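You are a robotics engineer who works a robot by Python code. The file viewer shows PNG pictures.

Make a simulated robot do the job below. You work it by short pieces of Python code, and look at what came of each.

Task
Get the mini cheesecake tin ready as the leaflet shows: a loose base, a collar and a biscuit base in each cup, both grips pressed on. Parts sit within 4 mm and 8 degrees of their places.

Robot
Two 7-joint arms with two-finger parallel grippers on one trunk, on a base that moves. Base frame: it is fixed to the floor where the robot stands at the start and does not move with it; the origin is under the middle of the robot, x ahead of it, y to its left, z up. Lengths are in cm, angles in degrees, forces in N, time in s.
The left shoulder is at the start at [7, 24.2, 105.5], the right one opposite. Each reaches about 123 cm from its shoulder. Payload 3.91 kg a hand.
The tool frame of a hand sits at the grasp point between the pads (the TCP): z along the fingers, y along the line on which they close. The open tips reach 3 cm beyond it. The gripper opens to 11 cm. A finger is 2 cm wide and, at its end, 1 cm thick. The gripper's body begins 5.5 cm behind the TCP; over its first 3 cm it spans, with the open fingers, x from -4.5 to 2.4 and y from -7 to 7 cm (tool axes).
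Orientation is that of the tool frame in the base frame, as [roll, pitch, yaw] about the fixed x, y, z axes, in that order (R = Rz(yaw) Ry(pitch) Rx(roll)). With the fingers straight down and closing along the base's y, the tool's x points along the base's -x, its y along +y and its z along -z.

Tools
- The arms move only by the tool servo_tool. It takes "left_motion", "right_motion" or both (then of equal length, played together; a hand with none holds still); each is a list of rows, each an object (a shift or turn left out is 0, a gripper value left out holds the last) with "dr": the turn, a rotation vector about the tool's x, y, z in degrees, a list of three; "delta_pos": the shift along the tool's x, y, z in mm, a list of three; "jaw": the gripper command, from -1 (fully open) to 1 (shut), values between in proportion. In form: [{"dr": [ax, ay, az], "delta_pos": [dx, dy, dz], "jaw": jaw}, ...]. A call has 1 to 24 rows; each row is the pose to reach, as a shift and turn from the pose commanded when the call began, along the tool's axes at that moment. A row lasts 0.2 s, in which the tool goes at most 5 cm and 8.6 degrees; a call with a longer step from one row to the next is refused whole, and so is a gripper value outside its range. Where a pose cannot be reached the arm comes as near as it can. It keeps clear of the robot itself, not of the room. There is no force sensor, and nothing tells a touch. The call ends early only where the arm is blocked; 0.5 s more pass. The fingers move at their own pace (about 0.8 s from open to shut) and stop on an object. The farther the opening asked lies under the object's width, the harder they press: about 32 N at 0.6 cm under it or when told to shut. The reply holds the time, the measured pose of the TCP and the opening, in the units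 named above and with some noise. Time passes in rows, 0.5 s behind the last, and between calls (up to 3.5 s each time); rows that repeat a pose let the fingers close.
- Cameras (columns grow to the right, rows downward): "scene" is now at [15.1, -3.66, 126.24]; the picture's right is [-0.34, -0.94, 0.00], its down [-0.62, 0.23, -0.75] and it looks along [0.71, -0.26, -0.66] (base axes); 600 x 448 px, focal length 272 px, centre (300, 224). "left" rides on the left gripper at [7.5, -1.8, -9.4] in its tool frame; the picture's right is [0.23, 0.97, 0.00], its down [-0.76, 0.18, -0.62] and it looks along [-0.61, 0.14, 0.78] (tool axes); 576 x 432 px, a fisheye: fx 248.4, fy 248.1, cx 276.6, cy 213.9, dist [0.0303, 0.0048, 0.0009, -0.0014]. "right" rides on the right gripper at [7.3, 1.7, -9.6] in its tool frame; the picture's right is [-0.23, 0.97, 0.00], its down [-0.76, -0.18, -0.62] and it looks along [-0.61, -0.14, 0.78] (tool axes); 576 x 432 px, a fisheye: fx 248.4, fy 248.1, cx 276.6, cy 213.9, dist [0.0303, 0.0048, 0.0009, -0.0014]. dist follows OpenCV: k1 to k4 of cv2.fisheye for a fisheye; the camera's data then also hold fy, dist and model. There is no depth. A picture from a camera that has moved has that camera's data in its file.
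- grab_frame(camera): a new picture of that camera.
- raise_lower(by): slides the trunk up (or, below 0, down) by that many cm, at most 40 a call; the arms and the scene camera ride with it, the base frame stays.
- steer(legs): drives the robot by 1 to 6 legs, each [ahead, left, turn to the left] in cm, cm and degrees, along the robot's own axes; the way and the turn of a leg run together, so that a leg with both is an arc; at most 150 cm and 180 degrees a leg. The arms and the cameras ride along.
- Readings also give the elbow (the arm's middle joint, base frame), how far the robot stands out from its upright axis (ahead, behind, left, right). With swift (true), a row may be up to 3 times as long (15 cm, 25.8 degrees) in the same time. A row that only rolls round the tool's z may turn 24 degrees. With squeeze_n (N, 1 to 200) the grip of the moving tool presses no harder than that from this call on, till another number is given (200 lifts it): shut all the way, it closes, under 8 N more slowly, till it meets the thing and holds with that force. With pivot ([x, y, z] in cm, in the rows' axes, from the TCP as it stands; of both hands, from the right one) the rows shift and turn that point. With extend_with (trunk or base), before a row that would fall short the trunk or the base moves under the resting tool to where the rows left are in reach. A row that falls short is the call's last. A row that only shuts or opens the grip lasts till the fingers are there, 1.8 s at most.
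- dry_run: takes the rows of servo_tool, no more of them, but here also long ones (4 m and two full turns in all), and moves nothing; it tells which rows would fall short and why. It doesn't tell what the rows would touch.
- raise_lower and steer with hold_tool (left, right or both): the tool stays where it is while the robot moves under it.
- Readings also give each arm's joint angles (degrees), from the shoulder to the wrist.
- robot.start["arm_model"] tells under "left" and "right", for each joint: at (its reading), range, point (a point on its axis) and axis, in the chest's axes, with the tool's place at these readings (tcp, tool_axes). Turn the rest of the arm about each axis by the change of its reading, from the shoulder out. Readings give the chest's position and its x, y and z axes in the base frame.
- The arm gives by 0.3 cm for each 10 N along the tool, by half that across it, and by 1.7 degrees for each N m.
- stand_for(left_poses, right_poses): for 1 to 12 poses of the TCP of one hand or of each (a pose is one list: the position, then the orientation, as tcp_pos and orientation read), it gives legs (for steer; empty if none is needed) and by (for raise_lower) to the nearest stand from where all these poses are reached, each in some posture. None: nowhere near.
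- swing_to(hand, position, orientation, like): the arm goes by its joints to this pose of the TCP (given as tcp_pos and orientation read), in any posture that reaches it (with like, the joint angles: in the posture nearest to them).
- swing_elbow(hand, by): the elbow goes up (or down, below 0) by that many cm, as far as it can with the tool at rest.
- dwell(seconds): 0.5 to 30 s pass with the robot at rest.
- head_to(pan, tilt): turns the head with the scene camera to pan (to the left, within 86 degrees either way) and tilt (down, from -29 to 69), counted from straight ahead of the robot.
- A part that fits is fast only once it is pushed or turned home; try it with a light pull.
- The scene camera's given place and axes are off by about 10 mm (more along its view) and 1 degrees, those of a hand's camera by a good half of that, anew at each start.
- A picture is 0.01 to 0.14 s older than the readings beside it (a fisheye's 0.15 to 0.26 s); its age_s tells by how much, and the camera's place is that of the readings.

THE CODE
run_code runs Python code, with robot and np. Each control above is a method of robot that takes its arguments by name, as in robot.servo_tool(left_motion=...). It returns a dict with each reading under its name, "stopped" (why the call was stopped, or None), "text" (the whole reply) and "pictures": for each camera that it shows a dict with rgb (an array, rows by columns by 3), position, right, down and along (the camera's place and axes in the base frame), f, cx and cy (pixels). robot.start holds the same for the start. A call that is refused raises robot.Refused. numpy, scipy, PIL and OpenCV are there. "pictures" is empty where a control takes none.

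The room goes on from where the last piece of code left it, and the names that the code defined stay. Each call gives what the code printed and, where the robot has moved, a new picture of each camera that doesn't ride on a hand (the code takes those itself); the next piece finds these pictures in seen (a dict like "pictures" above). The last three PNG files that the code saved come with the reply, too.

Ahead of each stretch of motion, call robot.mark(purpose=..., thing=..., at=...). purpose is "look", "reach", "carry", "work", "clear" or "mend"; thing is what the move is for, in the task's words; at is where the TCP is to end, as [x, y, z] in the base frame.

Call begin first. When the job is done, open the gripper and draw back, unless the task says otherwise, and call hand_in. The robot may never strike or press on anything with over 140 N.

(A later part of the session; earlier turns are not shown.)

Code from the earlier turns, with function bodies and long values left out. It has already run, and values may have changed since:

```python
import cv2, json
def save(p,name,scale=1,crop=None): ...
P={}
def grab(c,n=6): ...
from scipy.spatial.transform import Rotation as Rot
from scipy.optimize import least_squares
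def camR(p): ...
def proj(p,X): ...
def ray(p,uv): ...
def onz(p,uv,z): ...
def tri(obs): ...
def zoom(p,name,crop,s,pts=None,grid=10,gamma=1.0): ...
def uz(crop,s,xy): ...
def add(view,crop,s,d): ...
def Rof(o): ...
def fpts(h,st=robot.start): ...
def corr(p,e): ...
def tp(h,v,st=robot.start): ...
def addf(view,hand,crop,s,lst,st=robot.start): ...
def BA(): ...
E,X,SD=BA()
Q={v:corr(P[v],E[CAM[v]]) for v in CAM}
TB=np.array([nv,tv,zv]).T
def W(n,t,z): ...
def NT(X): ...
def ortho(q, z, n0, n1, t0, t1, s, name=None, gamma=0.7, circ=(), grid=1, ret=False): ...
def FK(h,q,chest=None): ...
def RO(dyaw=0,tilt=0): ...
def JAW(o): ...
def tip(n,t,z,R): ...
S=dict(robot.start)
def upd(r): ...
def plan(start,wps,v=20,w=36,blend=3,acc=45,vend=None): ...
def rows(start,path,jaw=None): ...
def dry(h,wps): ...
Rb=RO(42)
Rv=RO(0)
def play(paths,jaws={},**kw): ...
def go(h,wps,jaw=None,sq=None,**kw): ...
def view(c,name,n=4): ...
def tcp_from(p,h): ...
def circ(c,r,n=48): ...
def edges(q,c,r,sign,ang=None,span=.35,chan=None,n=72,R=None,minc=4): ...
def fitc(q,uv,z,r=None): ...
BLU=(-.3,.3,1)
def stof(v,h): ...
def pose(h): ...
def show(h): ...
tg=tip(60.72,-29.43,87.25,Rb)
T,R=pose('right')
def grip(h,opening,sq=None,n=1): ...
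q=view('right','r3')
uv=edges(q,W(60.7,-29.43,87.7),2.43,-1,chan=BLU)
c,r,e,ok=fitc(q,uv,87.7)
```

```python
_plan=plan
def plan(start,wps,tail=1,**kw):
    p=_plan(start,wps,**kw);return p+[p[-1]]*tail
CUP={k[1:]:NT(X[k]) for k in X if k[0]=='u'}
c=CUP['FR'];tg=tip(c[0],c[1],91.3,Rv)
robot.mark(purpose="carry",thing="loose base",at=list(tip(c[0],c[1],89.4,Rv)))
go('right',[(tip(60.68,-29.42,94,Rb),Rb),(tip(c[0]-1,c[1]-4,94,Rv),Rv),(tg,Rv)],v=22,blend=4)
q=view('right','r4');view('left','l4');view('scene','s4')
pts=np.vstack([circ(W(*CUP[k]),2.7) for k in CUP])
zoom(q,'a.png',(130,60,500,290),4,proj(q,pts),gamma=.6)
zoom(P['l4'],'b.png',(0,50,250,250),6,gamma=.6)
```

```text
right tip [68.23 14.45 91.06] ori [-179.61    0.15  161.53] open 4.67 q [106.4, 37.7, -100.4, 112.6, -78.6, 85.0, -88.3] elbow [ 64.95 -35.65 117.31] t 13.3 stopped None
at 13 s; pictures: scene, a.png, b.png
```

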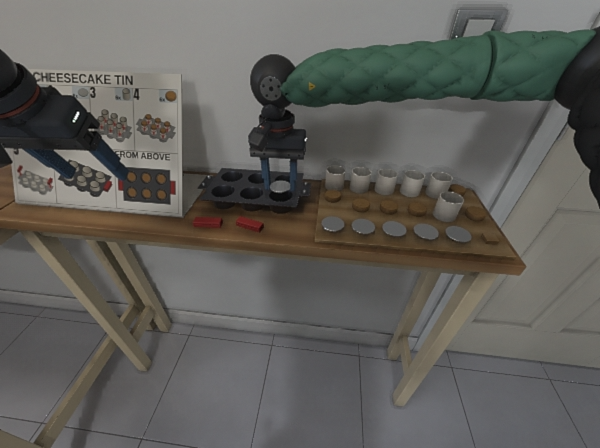

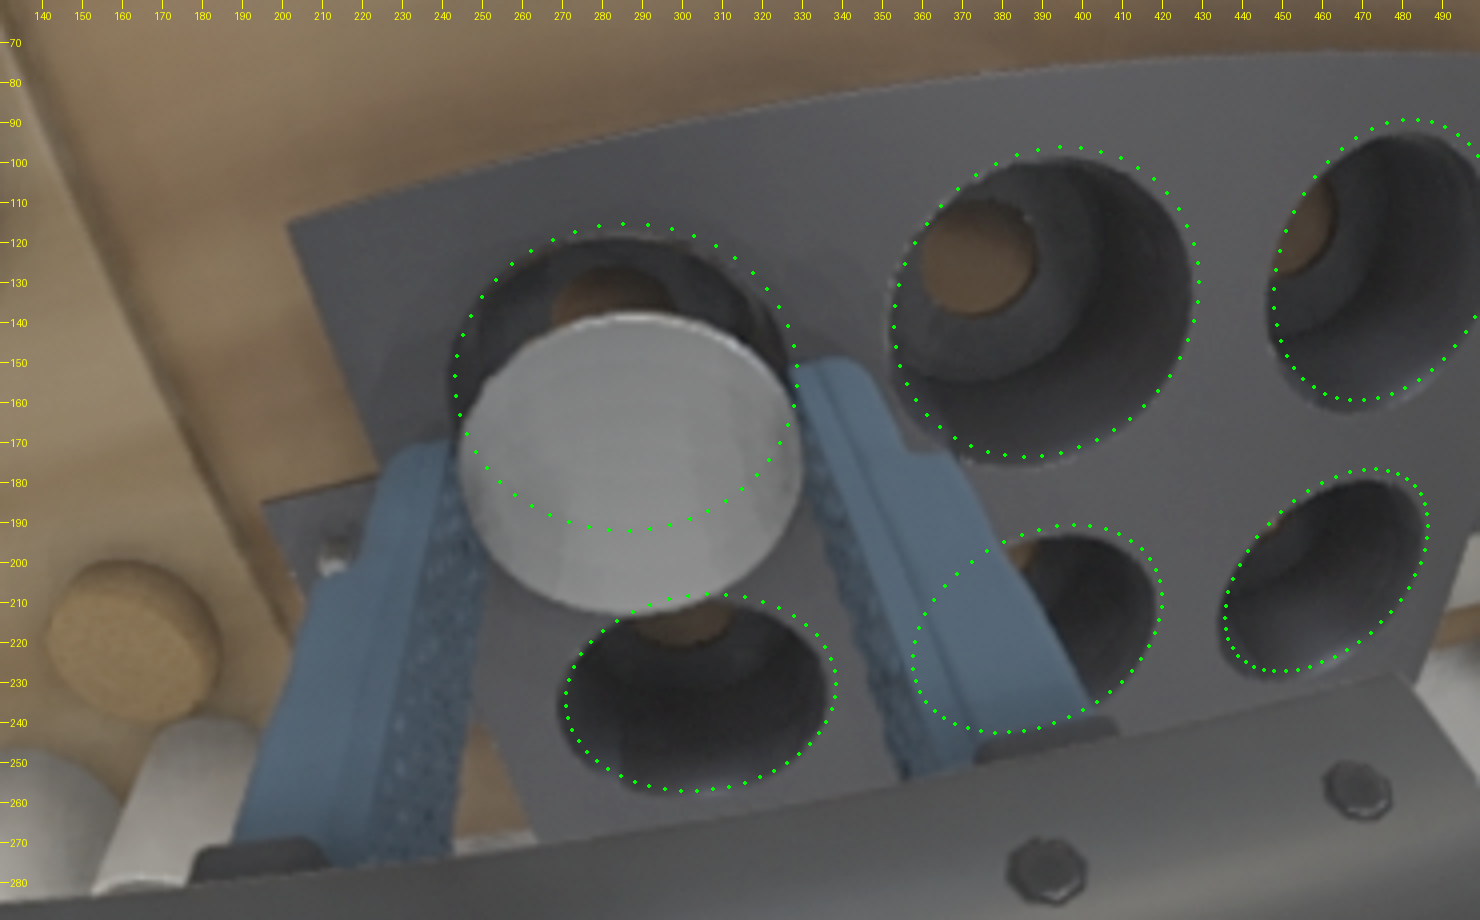

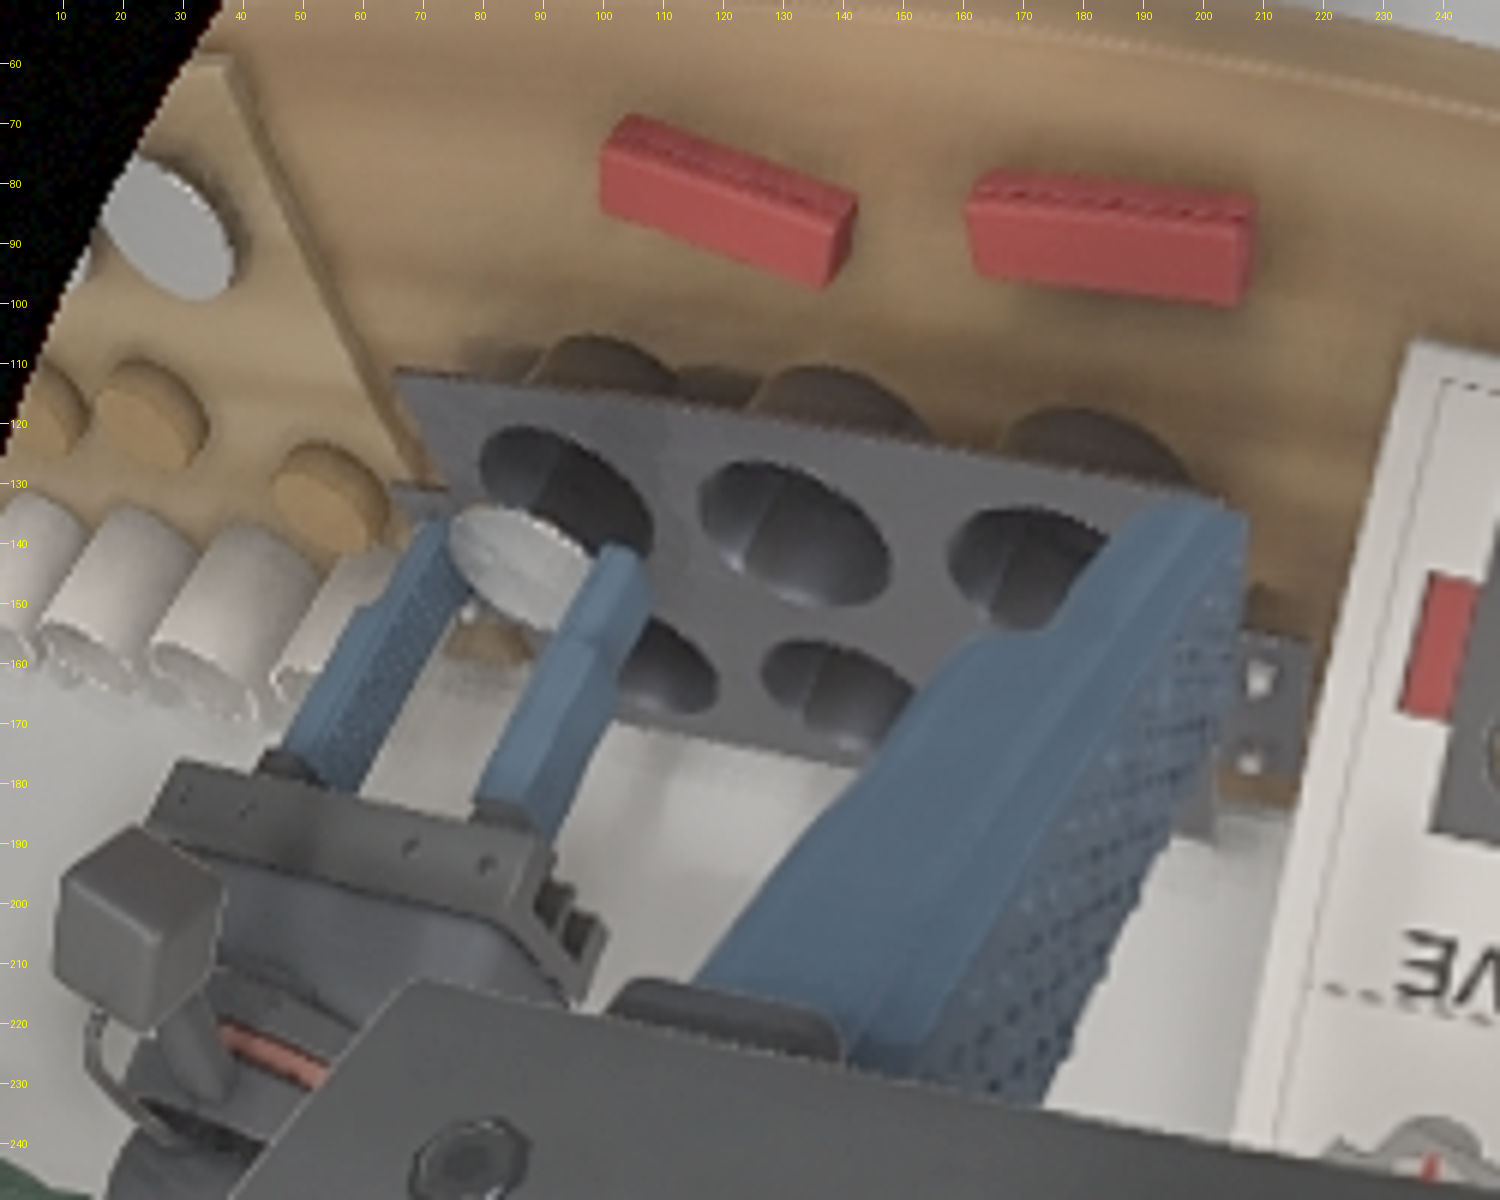

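```python
def bluemask(q,grow=3):
    im=q['rgb'].astype(float);m=(im[...,2]-im[...,0])>0.22*im[...,2]+2
    m=cv2.morphologyEx(m.astype(np.uint8),cv2.MORPH_OPEN,np.ones((3,3),np.uint8))
    return cv2.dilate(m,np.ones((2*grow+1,2*grow+1),np.uint8))>0
def bodymask(h):
    m=np.zeros((432,576),np.uint8)
    poly=[(0,330),(116,283),(288,266),(478,224),(576,200),(576,432),(0,432)] if h=='right' else [(0,190),(68,208),(288,250),(468,270),(576,330),(576,432),(0,432)]
    cv2.fillPoly(m,[np.array(poly)],1);return m>0
def polymask(uv,grow=3):
    m=np.zeros((432,576),np.uint8);cv2.fillConvexPoly(m,cv2.convexHull(np.round(uv).astype(np.int32)),1)
    return cv2.dilate(m,np.ones((2*grow+1,2*grow+1),np.uint8))>0
def keep(uv,m):
    if len(uv)==0: return uv.reshape(0,2)
    i=np.round(uv).astype(int);return uv[~m[i[:,1],i[:,0]]]
TC=np.array([71.43,21.5,89.27]);CUP={a+b:TC+np.array([dn,dt,0]) for a,dn in(('F',-3.5),('B',3.5)) for b,dt in(('L',7.),('M',0),('R',-7.))}
RC=2.7
def tinfit(q,mask,cups=None,freer=False,chan=None,draw=None,minc=2):
    x=np.zeros(7);ctr=W(*TC)
    def mod(x):
        R=Rot.from_rotvec(np.radians(x[3:6])).as_matrix()
        return {k:R@(W(*CUP[k])-ctr)+ctr+TB@x[:3] for k in CUP},R
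    for span in(.45,.22,.18):
        C,R=mod(x)
        ED={k:keep(edges(q,C[k],RC+x[6],1,span=span,minc=minc,chan=chan),mask) for k in (cups or CUP)}
        ED={k:(uv,ray(q,uv)) for k,uv in ED.items() if len(uv)>3}
        def f(x):
            C,R=mod(x);o=[]
            for k,(uv,d) in ED.items():
                t=((C[k]-q['position'])@R[:,2])/(d@R[:,2]);p=q['position']+d*t[:,None]
                o.append((np.linalg.norm(p-C[k],axis=1)-RC-x[6])/.02*15/t)
            return np.concatenate(o)
        s=least_squares(lambda x:np.r_[np.arcsinh(f(x)),x[3:6]/.12,x[6]/(.1 if freer else .004)],x);x=s.x
    e=f(x);C,R=mod(x)
    print('tin shift',x[:3],'rot',x[3:6],'dr %.3f'%x[6],'n',len(e),'med %.2f'%np.median(np.abs(e)))
    if draw: zoom(q,draw,(130,40,500,290),4,np.vstack([uv for uv,d in ED.values()])[np.abs(e)<3],gamma=.6)
    return C
def held_disc(q,h='right',r=2.42):
    T,R=tcp_from(P[cur],h)
    c0=T+R@np.array([0,0,2.45])
    uv=edges(q,c0,r,-1,span=.45,chan=(1,.5,-.3));uv=keep(uv,bluemask(q,1));d=ray(q,uv)
    def f(x):
        c=T+R@x[:3];nn=R@Rot.from_rotvec(np.radians([0,x[3],0])).apply([0,0,1])
        t=((c-q['position'])@nn)/(d@nn);return (np.linalg.norm(q['position']+d*t[:,None]-c,axis=1)-r)/.015
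    s=least_squares(lambda x:np.r_[np.arcsinh(f(x)),x[3]/2],[0,0,2.45,0]);print('disc in tool',s.x,len(uv),'med %.2f'%np.median(np.abs(f(s.x))))
    return s.x[:3],T,R
cur='r3';held_disc(Q['r3'])
cur='r4';q=Q[cur];dt,T,R=held_disc(q)
m=bluemask(q)|bodymask('right')|polymask(proj(q,circ(T+R@dt,2.45)))
C=tinfit(q,m,freer=True,draw='a.png');print({k:NT(v) for k,v in C.items()},NT(T+R@dt))
print(S['right_tcp_pos'],T,S['right_orientation'])
```

```text
disc in tool [ 0.05  0.01  2.54 -0.84] 70 med 0.47
disc in tool [ 0.02  0.    2.57 -1.53] 62 med 0.58
tin shift [ 0.17 -0.16  0.04] rot [ 0.08 -0.12 -0.31] dr 0.014 n 326 med 0.64
{'FL': array([68.14, 28.36, 89.32]), 'FM': array([68.1 , 21.36, 89.3 ]), 'FR': array([68.07, 14.36, 89.29]), 'BL': array([75.14, 28.32, 89.33]), 'BM': array([75.1 , 21.32, 89.31]), 'BR': array([75.07, 14.32, 89.3 ])} [68.21 14.46 91.49]
[69.14, -7.86, 94.05] [69.3  -7.86 94.06] [-179.6, 0.0, 161.5]
at 13 s; pictures: a.png
```

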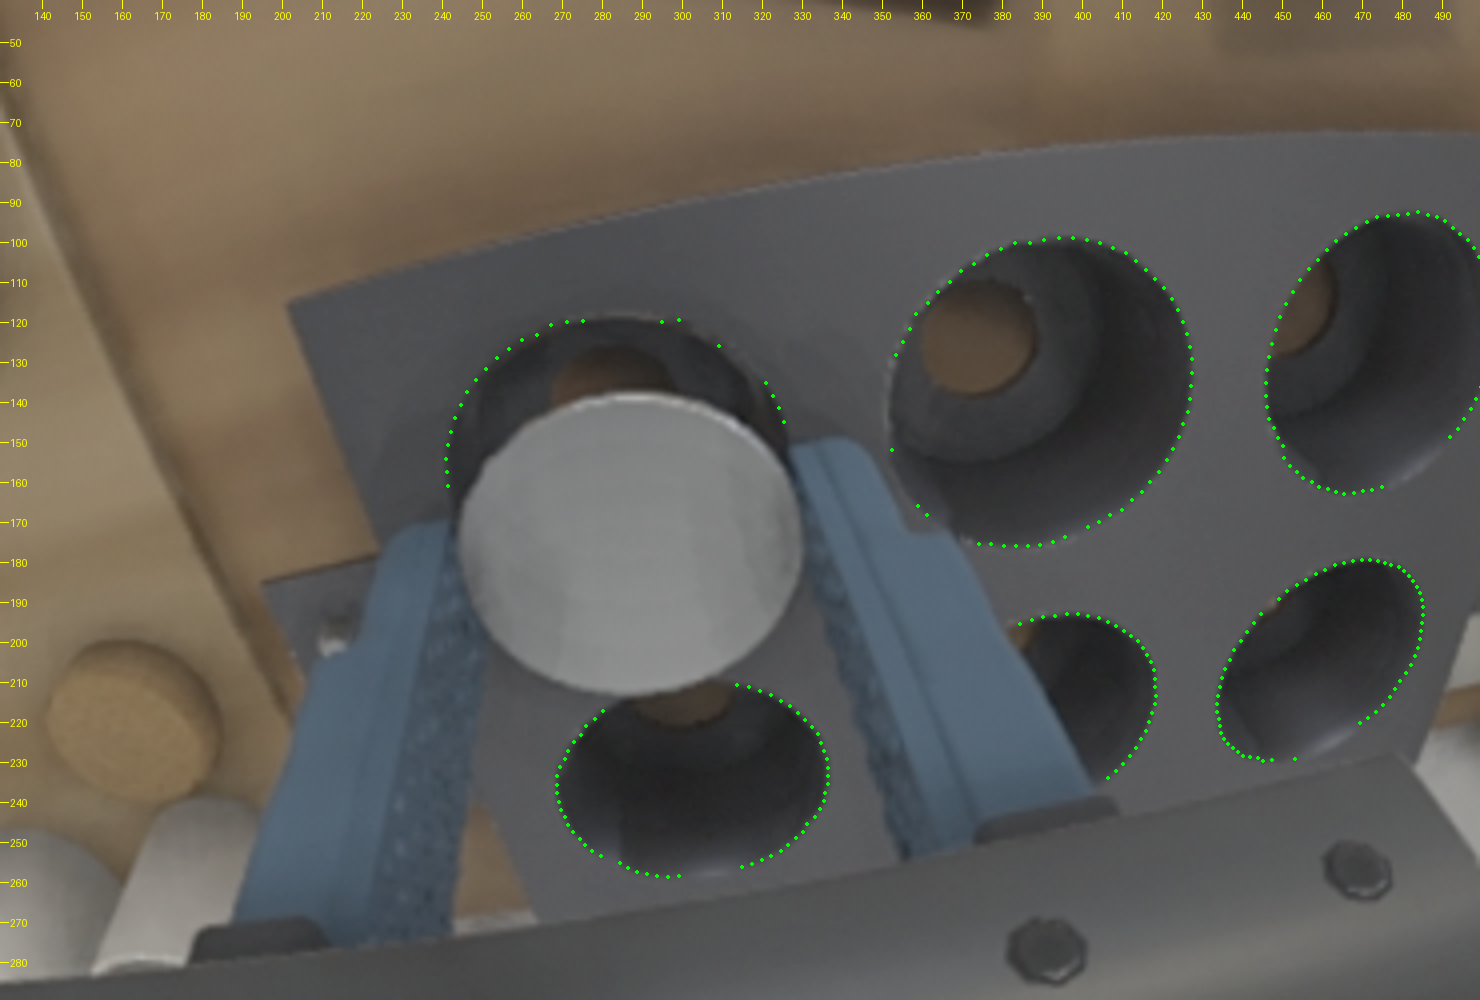

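```python
RC=2.71
def align(cup,draw=None):
    global cur
    cur='tmp';q=view('right',cur,2);dt,T,R=held_disc(q)
    m=bluemask(q)|bodymask('right')|polymask(proj(q,circ(T+R@dt,2.45)))
    C=tinfit(q,m,draw=draw);err=NT(C[cup]-(T+R@dt));gap=(T+3*R[:,2])[2]-C[cup][2]
    print('cup - disc',err,'tip gap %.2f'%gap);return dt,C[cup],err,gap
tg=C['FR']+np.array([0,0,.15+3])-Rv@np.array([dt[0],dt[1],0])
robot.mark(purpose="carry",thing="loose base",at=list(tg))
go('right',[(tg,Rv)],v=6)
a=align('FR','a.png');view('left','l5');zoom(P['l5'],'b.png',(40,90,160,190),10,gamma=.6)
```

```text
right tip [68.01 14.35 89.35] ori [179.99   0.11 161.58] open 4.67 q [105.2, 38.0, -100.8, 113.3, -79.8, 83.9, -87.9] elbow [ 65.22 -35.78 116.53] t 14.2 stopped None
disc in tool [ 0.01  0.    2.57 -1.22] 60 med 0.60
tin shift [ 0.05 -0.13 -0.2 ] rot [ 0.18 -0.32 -0.23] dr 0.006 n 279 med 0.66
cup - disc [-0.05  0.04 -0.76] tip gap 0.33
at 14 s; pictures: scene, a.png, b.png
```

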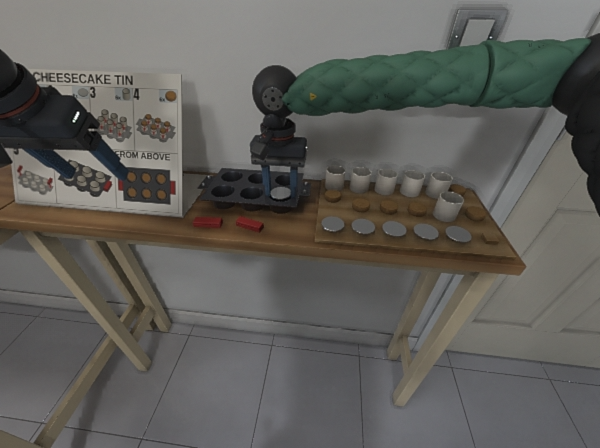

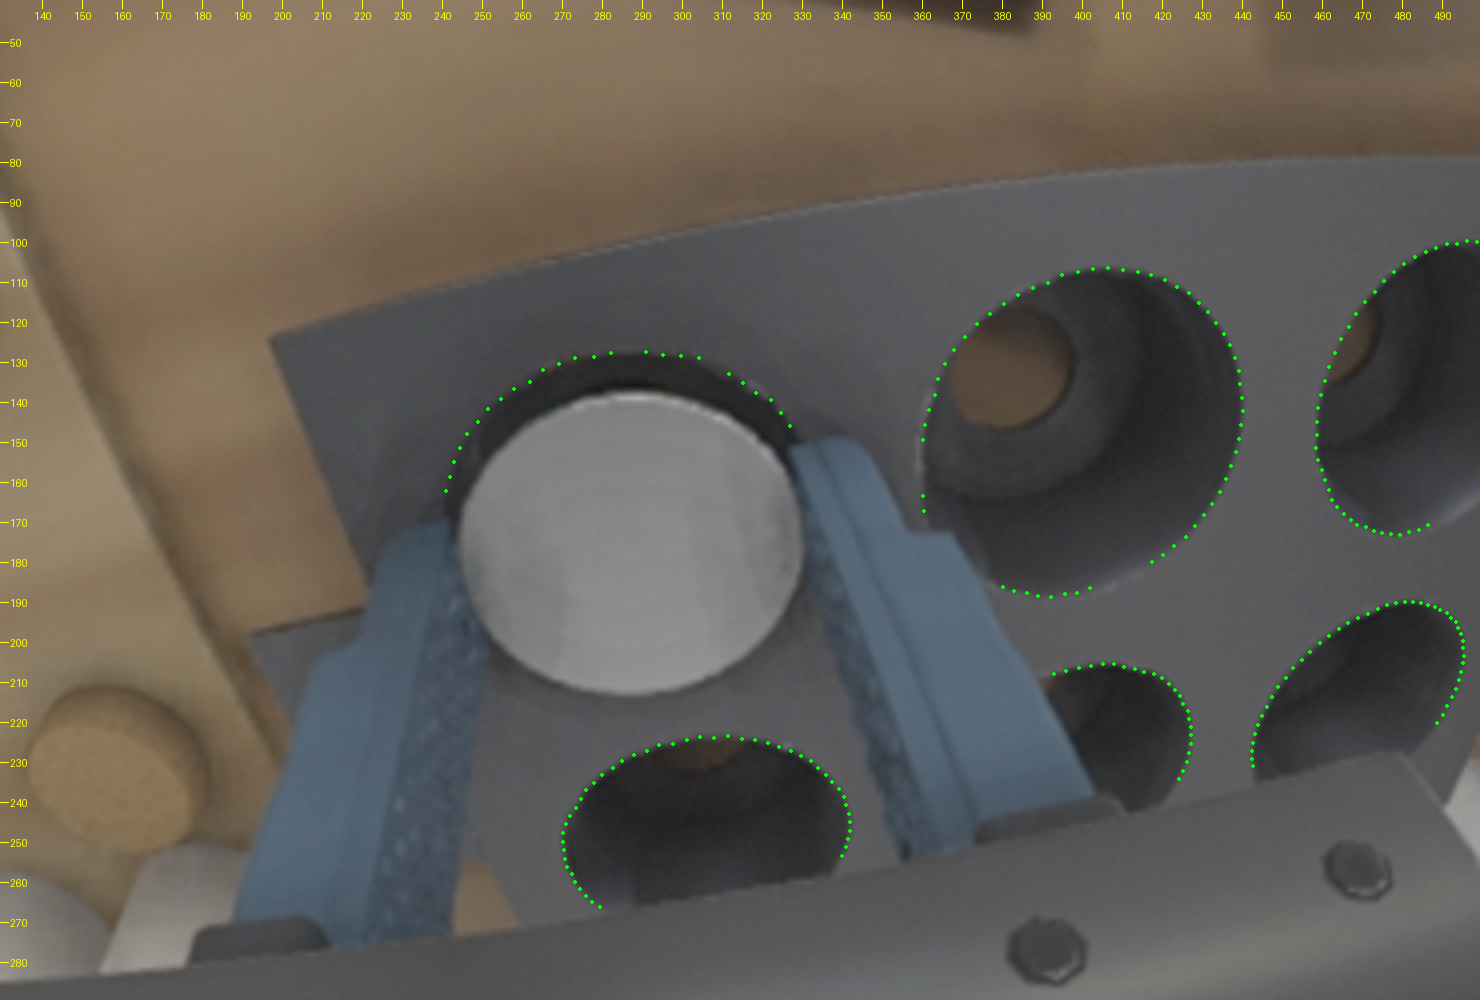

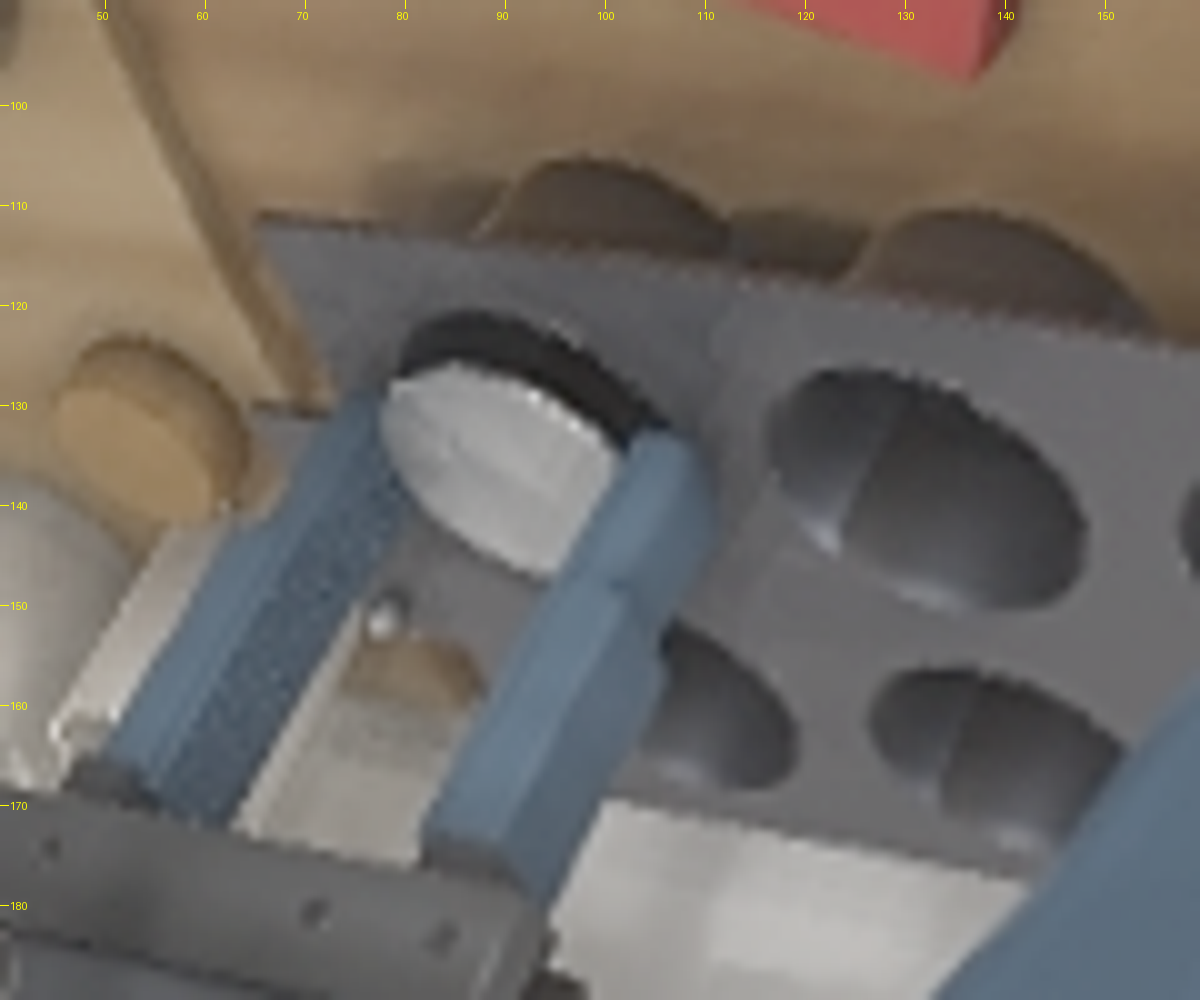

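```python
robot.mark(purpose="clear",thing="loose base",at=list(pose('right')[0]))
grip('right',6.4);show('right')
q=view('right','r6');zoom(q,'a.png',(130,40,500,290),4,gamma=.6)
```

```text
right tip [68.03 14.36 89.32] ori [-179.94    0.08  161.58] open 6.37 q [105.2, 38.0, -100.8, 113.2, -79.8, 83.9, -87.9] elbow [ 65.22 -35.78 116.53] t 15.0 stopped None
at 15 s; pictures: scene, a.png
```

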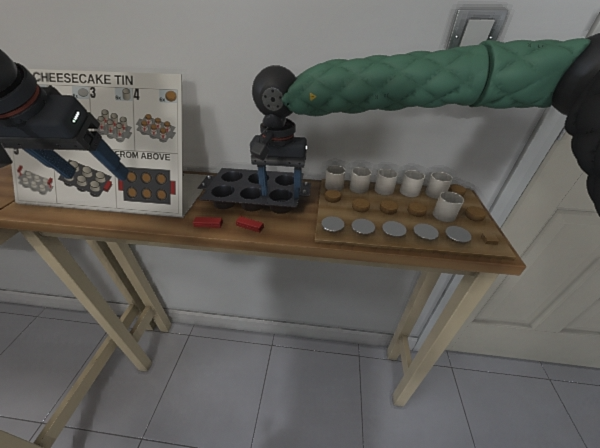

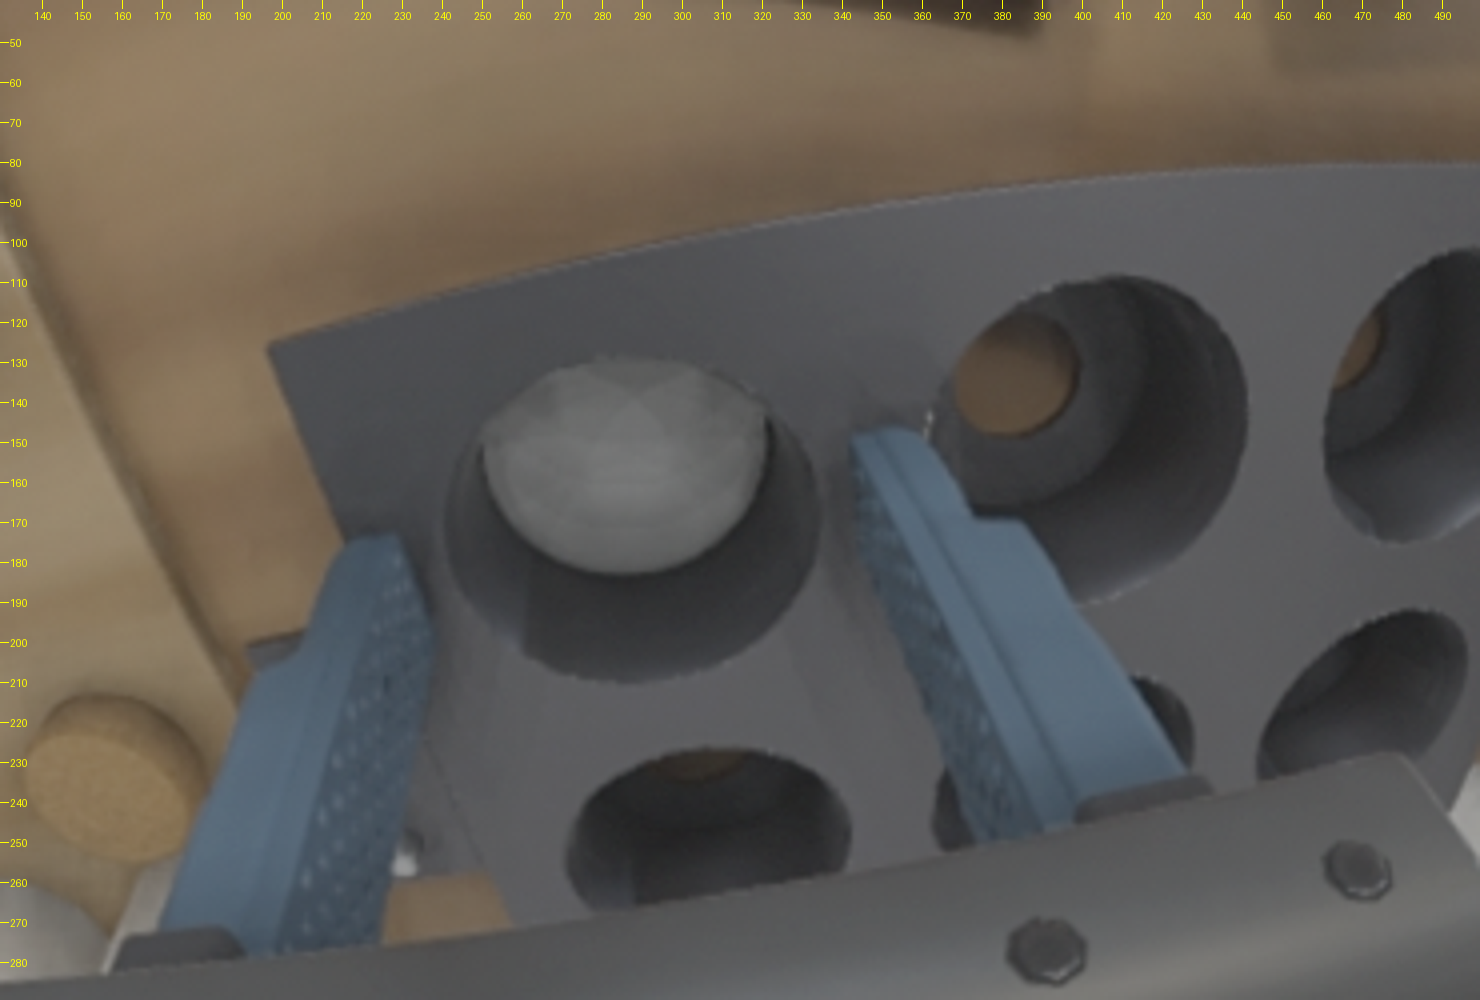

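```python
def disc_in_cup(q,cc,draw=None):
    best=None
    c0=cc+np.array([0,0,-3.0]);uv=edges(q,c0,2.42,-1,span=.6,minc=3)
    top=onz(q,uv,cc[2]);uv=uv[np.linalg.norm(top-cc,axis=1)<RC-.15];uv=keep(uv,bluemask(q,2)|bodymask('right'))
    f=lambda x:(np.linalg.norm(onz(q,uv,x[2])-x,axis=1)-2.42)/.02
    s=least_squares(lambda x:np.arcsinh(f(x)),c0);print('base rel. to cup',NT(s.x-cc),len(uv),'med %.2f'%np.median(np.abs(f(s.x))))
    return s.x
q=Q['r6'];C=tinfit(q,bluemask(q)|bodymask('right'),cups=['FM','FL','BR','BM','BL']);T,R=tcp_from(P['r6'],'right');print(NT(C['FR']-(T+3*R[:,2])))
disc_in_cup(q,C['FR'])
BASE={'b5':(60.68,-23.47),'b4':(60.7,-17.08),'b3':(60.73,-10.68),'b2':(60.73,-4.28),'b1':(60.76,2.1)}
def reach_base(k):
    n,t=BASE[k];T,R=pose('right');a=NT(T+3*R[:,2])
    robot.mark(purpose="reach",thing="loose base",at=list(tip(n,t,87.25,Rb)))
    go('right',[(tip(a[0]-1,a[1]-1,93.5,Rv),Rv),(tip(n,t+2,93.5,Rb),Rb),(tip(n,t,90.0,Rb),Rb)],jaw=JAW(6.4),v=22,blend=4)
    q=view('right','tmp',2);m=bluemask(q)|bodymask('right')
    uv=keep(edges(q,W(n,t,87.7),2.42,-1,span=.6,chan=BLU),m)
    f=lambda x:(np.linalg.norm(onz(q,uv,x[2])-x,axis=1)-2.42)/.02
    s=least_squares(lambda x:np.arcsinh(f(x)),W(n,t,87.7));print('base',NT(s.x),len(uv),'med %.2f'%np.median(np.abs(f(s.x))))
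    zoom(q,'a.png',(130,40,500,290),4,uv,gamma=.7)
    return NT(s.x)
b=reach_base('b5')
```

```text
tin shift [ 0.11 -0.11 -0.04] rot [ 0.09 -0.31 -0.19] dr 0.007 n 222 med 0.60
[-0.02  0.04 -0.13]
base rel. to cup [ 0.14 -0.03 -3.12] 40 med 0.34
right tip [ 60.48 -23.23  90.  ] ori [ 179.76    0.06 -156.65] open 6.37 q [106.3, 84.7, -97.4, 135.8, -82.6, 94.9, -151.8] elbow [ 39.48 -68.82 107.53] t 19.0 stopped None
base [ 60.66 -23.34  87.61] 72 med 0.30
at 19 s; pictures: scene, a.png
```

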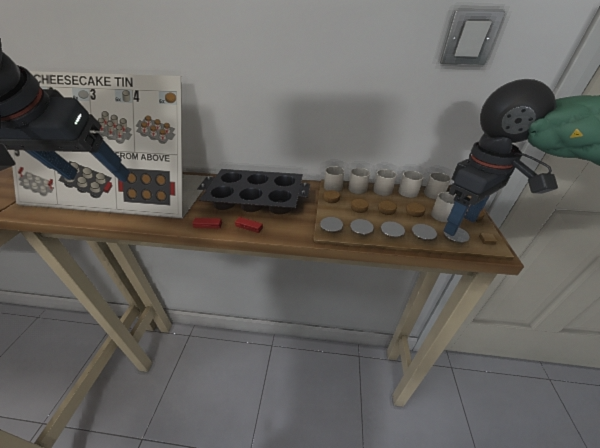

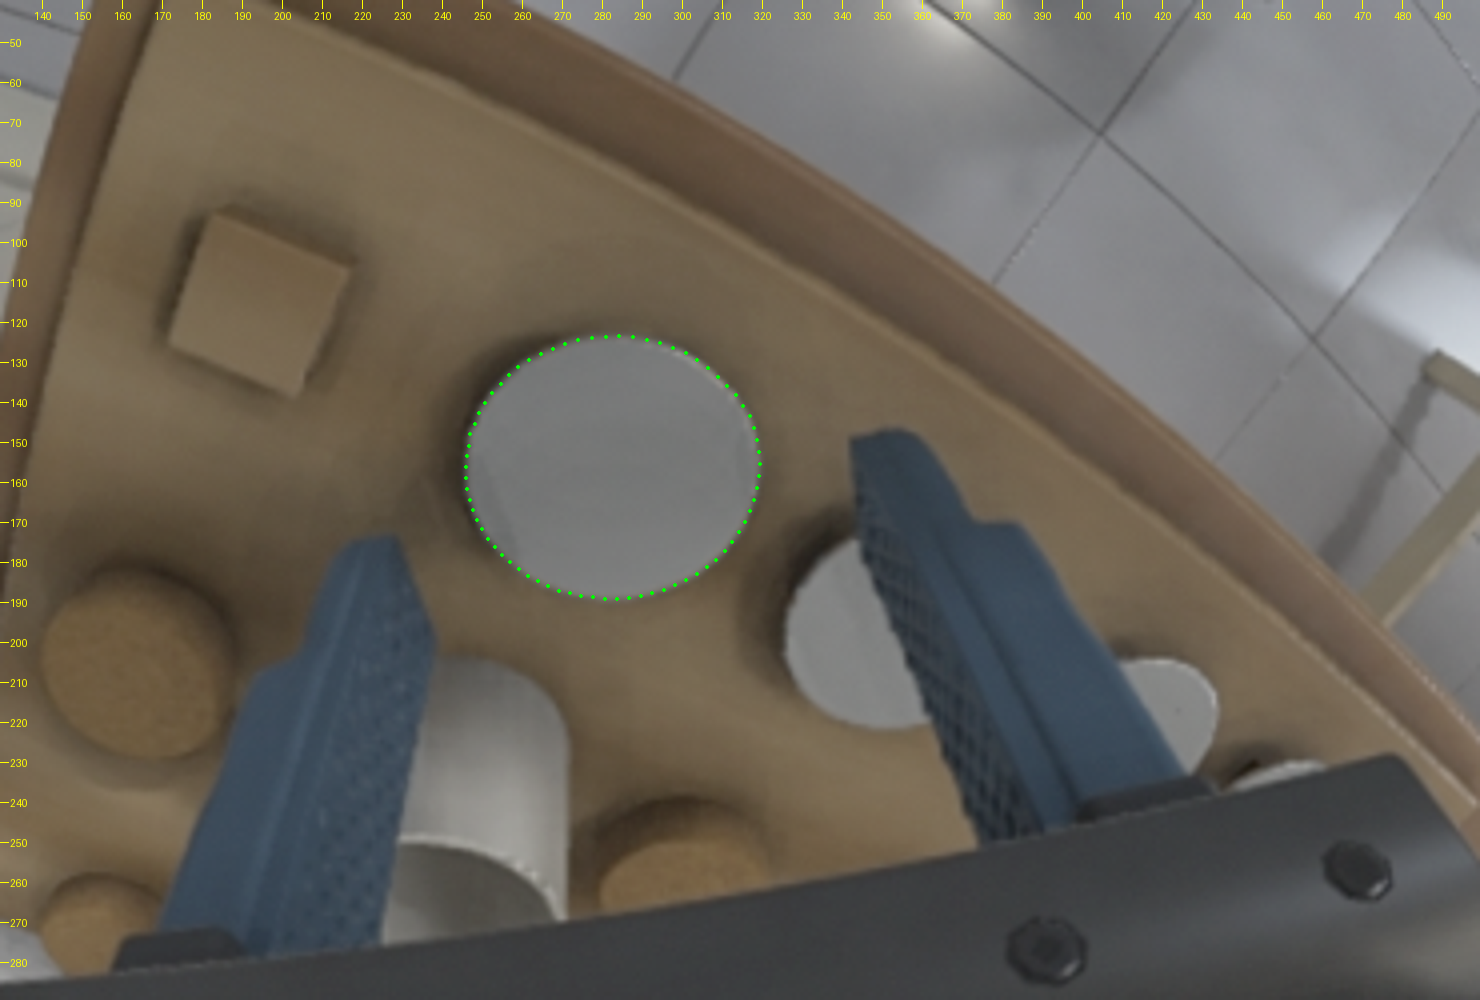

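```python
def take_base(b,cup):
    global cur
    tg=tip(b[0],b[1],b[2]-.4,Rb)
    go('right',[(tg,Rb)],v=10,tail=0)
    grip('right',0,15);print('opening',S['right_opening'])
    cur='tmp';q=view('right',cur,2);dt,T,R=held_disc(q)
    if not(4.5<S['right_opening']<4.9 and abs(dt[0])<.4 and 2.2<dt[2]<2.8):
        zoom(q,'a.png',(130,40,500,290),4,gamma=.7);print('CHECK GRASP');return None
    c=CUP[cup]+np.array([.05,-.1,0])
    robot.mark(purpose="carry",thing="loose base",at=list(tip(c[0],c[1],89.4,Rv)))
    go('right',[(tip(b[0],b[1],93.5,Rb),Rb),(tip(c[0]-1.5,c[1]-3,93.5,Rv),Rv),(tip(c[0],c[1],90.6,Rv),Rv)],v=22,blend=4)
    return align(cup,'a.png')
a=take_base(b,'BR')
view('left','l5');zoom(P['l5'],'b.png',(0,50,250,250),5,gamma=.6)
```

```text
right tip [ 60.61 -23.5   87.22] ori [ 179.65    0.02 -156.21] open 6.37 q [103.7, 85.1, -98.5, 136.0, -85.3, 92.6, -152.8] elbow [ 38.78 -68.82 106.99] t 20.3 stopped None
opening 4.68
disc in tool [-0.    0.    2.61 -0.91] 71 med 0.50
right tip [75.06 14.49 90.47] ori [-179.94    0.02  161.5 ] open 4.68 q [104.8, 37.2, -100.4, 104.3, -79.2, 85.7, -95.6] elbow [ 65.69 -35.08 116.11] t 25.7 stopped None
disc in tool [-0.02  0.01  2.64 -1.85] 62 med 0.30
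tin shift [ 0.17 -0.28 -0.18] rot [ 0.06 -0.11 -0.14] dr 0.014 n 310 med 0.77
cup - disc [ 0.   -0.28 -1.75] tip gap 1.39
at 26 s; pictures: scene, a.png, b.png
```

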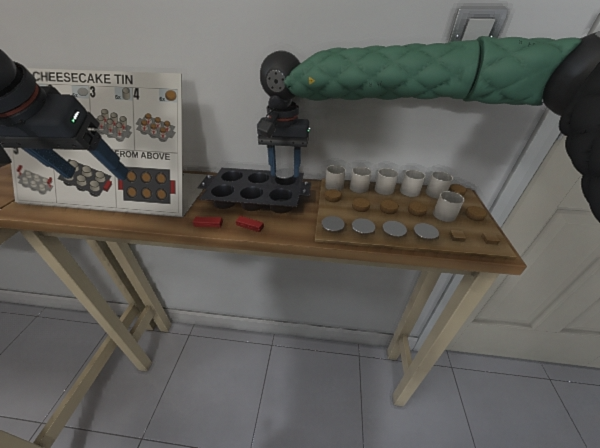

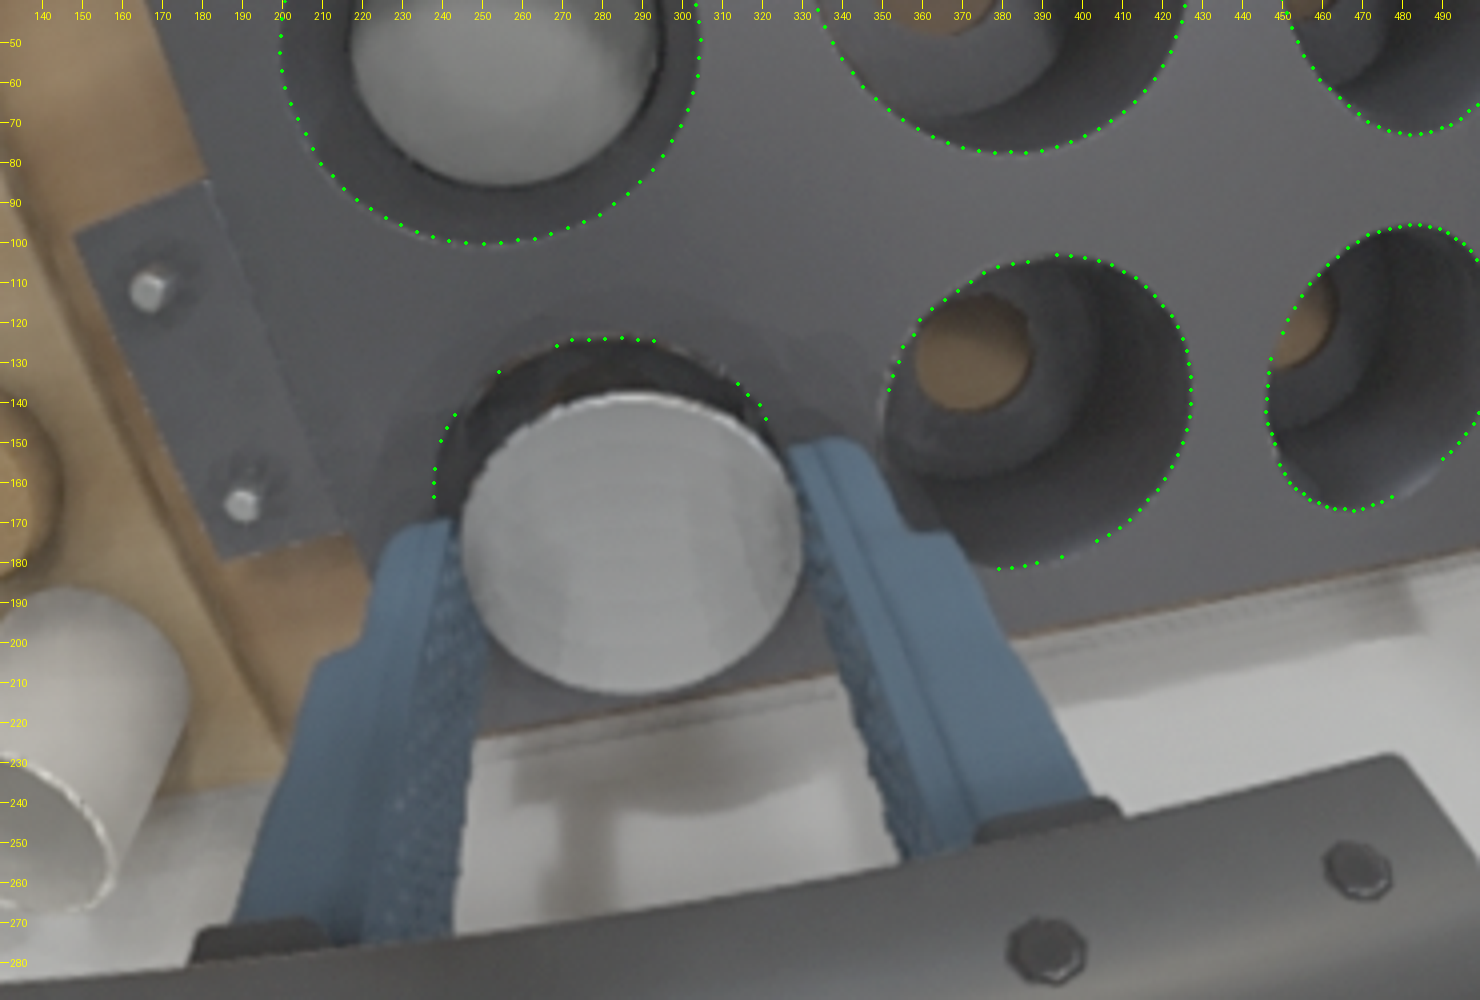

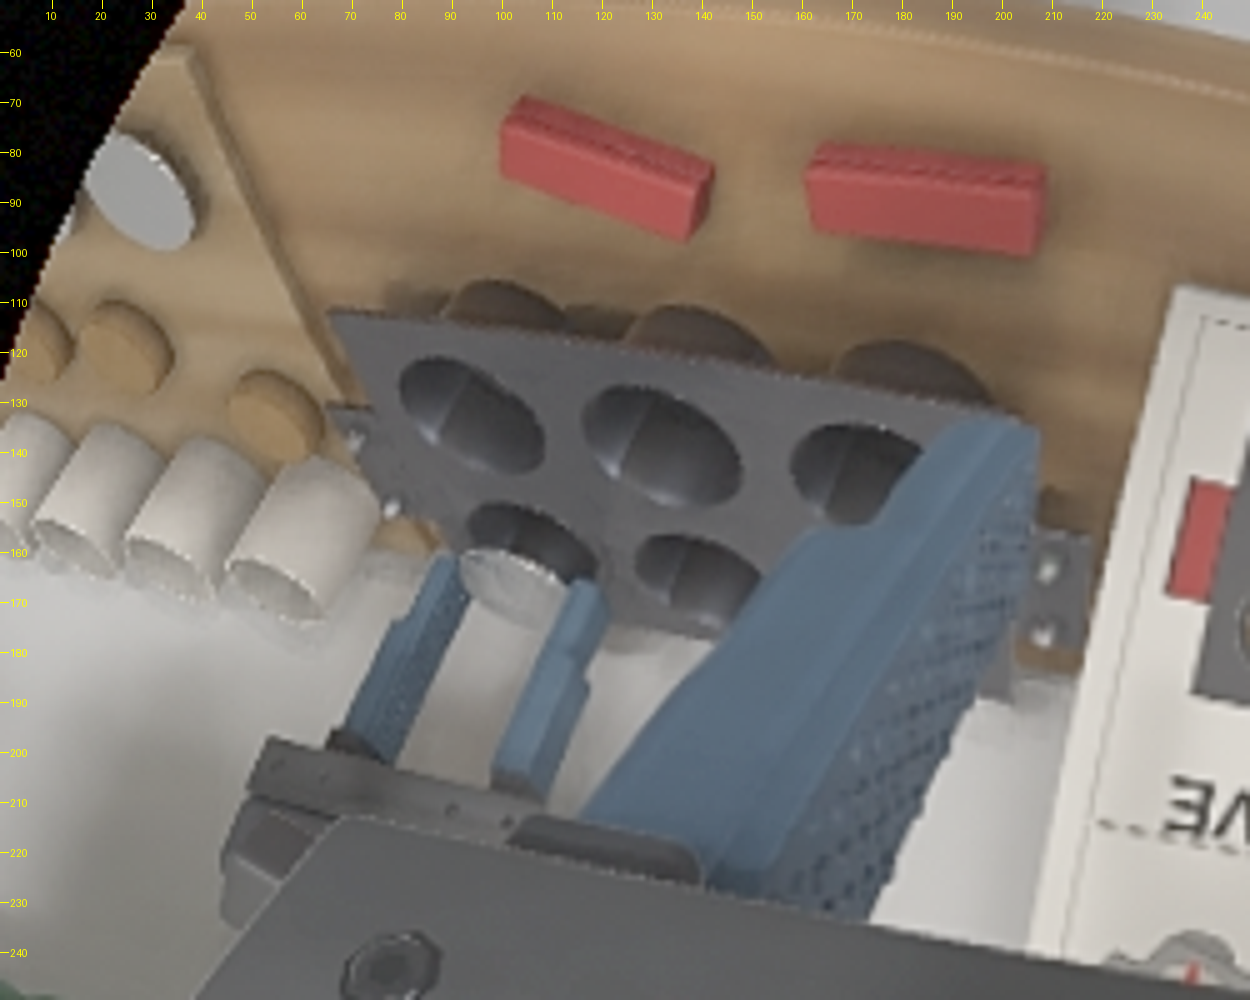

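```python
def drop_base(a,cup):
    for i in range(3):
        dt,cc,err,gap=a;T,R=pose('right')
        dz=-(gap-.28) if i==0 else min(0,-(gap-.35))
        tipn=T+3*R[:,2]+W(err[0],err[1],dz);tipn[2]=max(tipn[2],89.3)
        go('right',[(tipn-3*Rv[:,2],Rv)],v=6)
        a=align(cup)
        if np.hypot(*a[2][:2])<.13 and a[3]<.55: break
    else:
        print('NOT ALIGNED');return False
    robot.mark(purpose="clear",thing="loose base",at=list(pose('right')[0]))
    grip('right',6.4)
    q=view('right','rel_'+cup,2);zoom(q,'b.png',(130,40,500,290),3,gamma=.6)
    C=tinfit(q,bluemask(q)|bodymask('right'));T,R=pose('right');print('cup - tips',NT(C[cup]-(T+3*R[:,2])))
    d=disc_in_cup(q,C[cup]);return abs(d[2]-C[cup][2]+3.1)<.3
print(drop_base(a,'BR'))
```

```text
right tip [75.14 14.09 89.27] ori [-179.81    0.02  161.57] open 4.68 q [104.1, 37.5, -100.7, 104.7, -80.0, 85.1, -95.5] elbow [ 65.7  -35.48 115.71] t 26.4 stopped None
disc in tool [-0.01  0.01  2.62 -1.63] 62 med 0.29
tin shift [ 0.12 -0.26 -0.63] rot [-0.01 -0.13 -0.07] dr 0.016 n 304 med 0.80
cup - disc [-0.11  0.14 -1.  ] tip gap 0.62
right tip [74.85 14.48 89.47] ori [-179.94    0.08  161.54] open 4.68 q [104.2, 37.4, -100.7, 104.8, -80.0, 85.1, -95.3] elbow [ 65.55 -35.32 116.04] t 26.9 stopped None
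disc in tool [-0.01  0.01  2.63 -1.65] 62 med 0.38
tin shift [-0.14  0.16  0.  ] rot [ 0.13 -0.23 -0.1 ] dr 0.017 n 301 med 0.67
cup - disc [-0.09  0.16 -0.58] tip gap 0.21
right tip [74.89 14.55 89.4 ] ori [179.72   0.13 161.56] open 4.68 q [104.0, 37.5, -100.5, 104.8, -80.0, 84.8, -95.4] elbow [ 65.52 -35.29 115.59] t 27.4 stopped None
disc in tool [-0.02  0.01  2.63 -1.68] 61 med 0.38
tin shift [ 0.02  0.13 -0.08] rot [ 0.29 -0.34 -0.11] dr 0.014 n 305 med 0.77
cup - disc [ 0.04  0.07 -0.61] tip gap 0.24
tin shift [ 0.07 -0.05 -0.22] rot [ 0.07 -0.08 -0.17] dr 0.019 n 326 med 0.70
cup - tips [ 0.1  -0.04 -0.28]
base rel. to cup [ 0.04  0.01 -2.38] 39 med 0.33
False
at 28 s; pictures: scene, b.png
```

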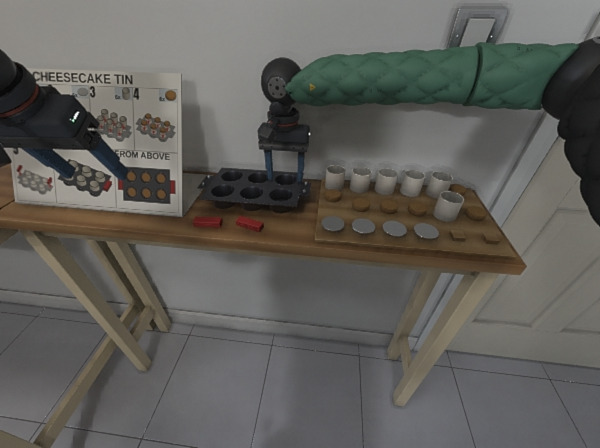

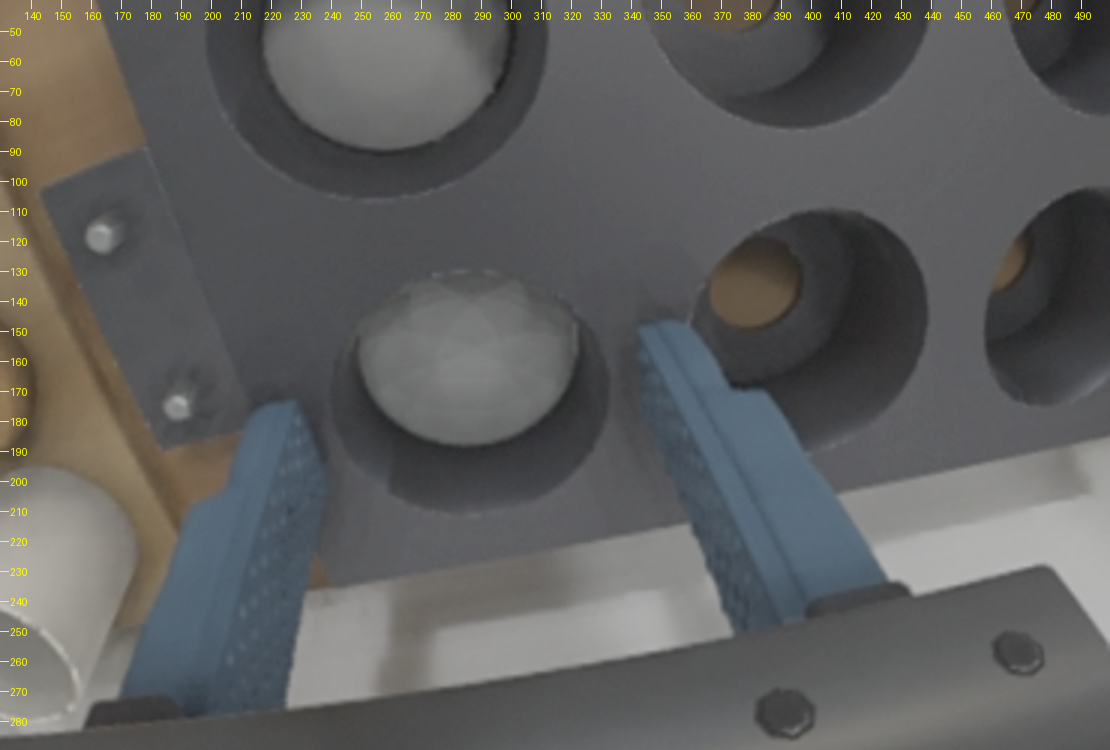

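```python
q=view('right','tmp',2);zoom(q,'b.png',(130,0,500,290),4,gamma=.6)
C=tinfit(q,bluemask(q)|bodymask('right'));T,R=pose('right');print('cup - tips',NT(C['BR']-(T+3*R[:,2])))
disc_in_cup(q,C['BR']);disc_in_cup(q,C['FR']);print(q['age_s']);show('right')
r=robot.grab_frame(camera='right');print(r['taken'],r['text'])
```

```text
tin shift [ 0.07 -0.05 -0.23] rot [ 0.08 -0.08 -0.17] dr 0.019 n 326 med 0.69
cup - tips [ 0.1  -0.04 -0.28]
base rel. to cup [ 0.05  0.01 -2.38] 39 med 0.32
base rel. to cup [ 0.02 -0.05 -3.27] 67 med 0.47
0.231
right tip [74.88 14.48 89.31] ori [179.86  -0.17 161.5 ] open 6.36 q [104.0, 37.4, -100.5, 104.8, -79.9, 84.9, -95.4] elbow [ 65.63 -35.31 115.77] t 28.0 stopped None
 taken
at 28 s; pictures: b.png
```

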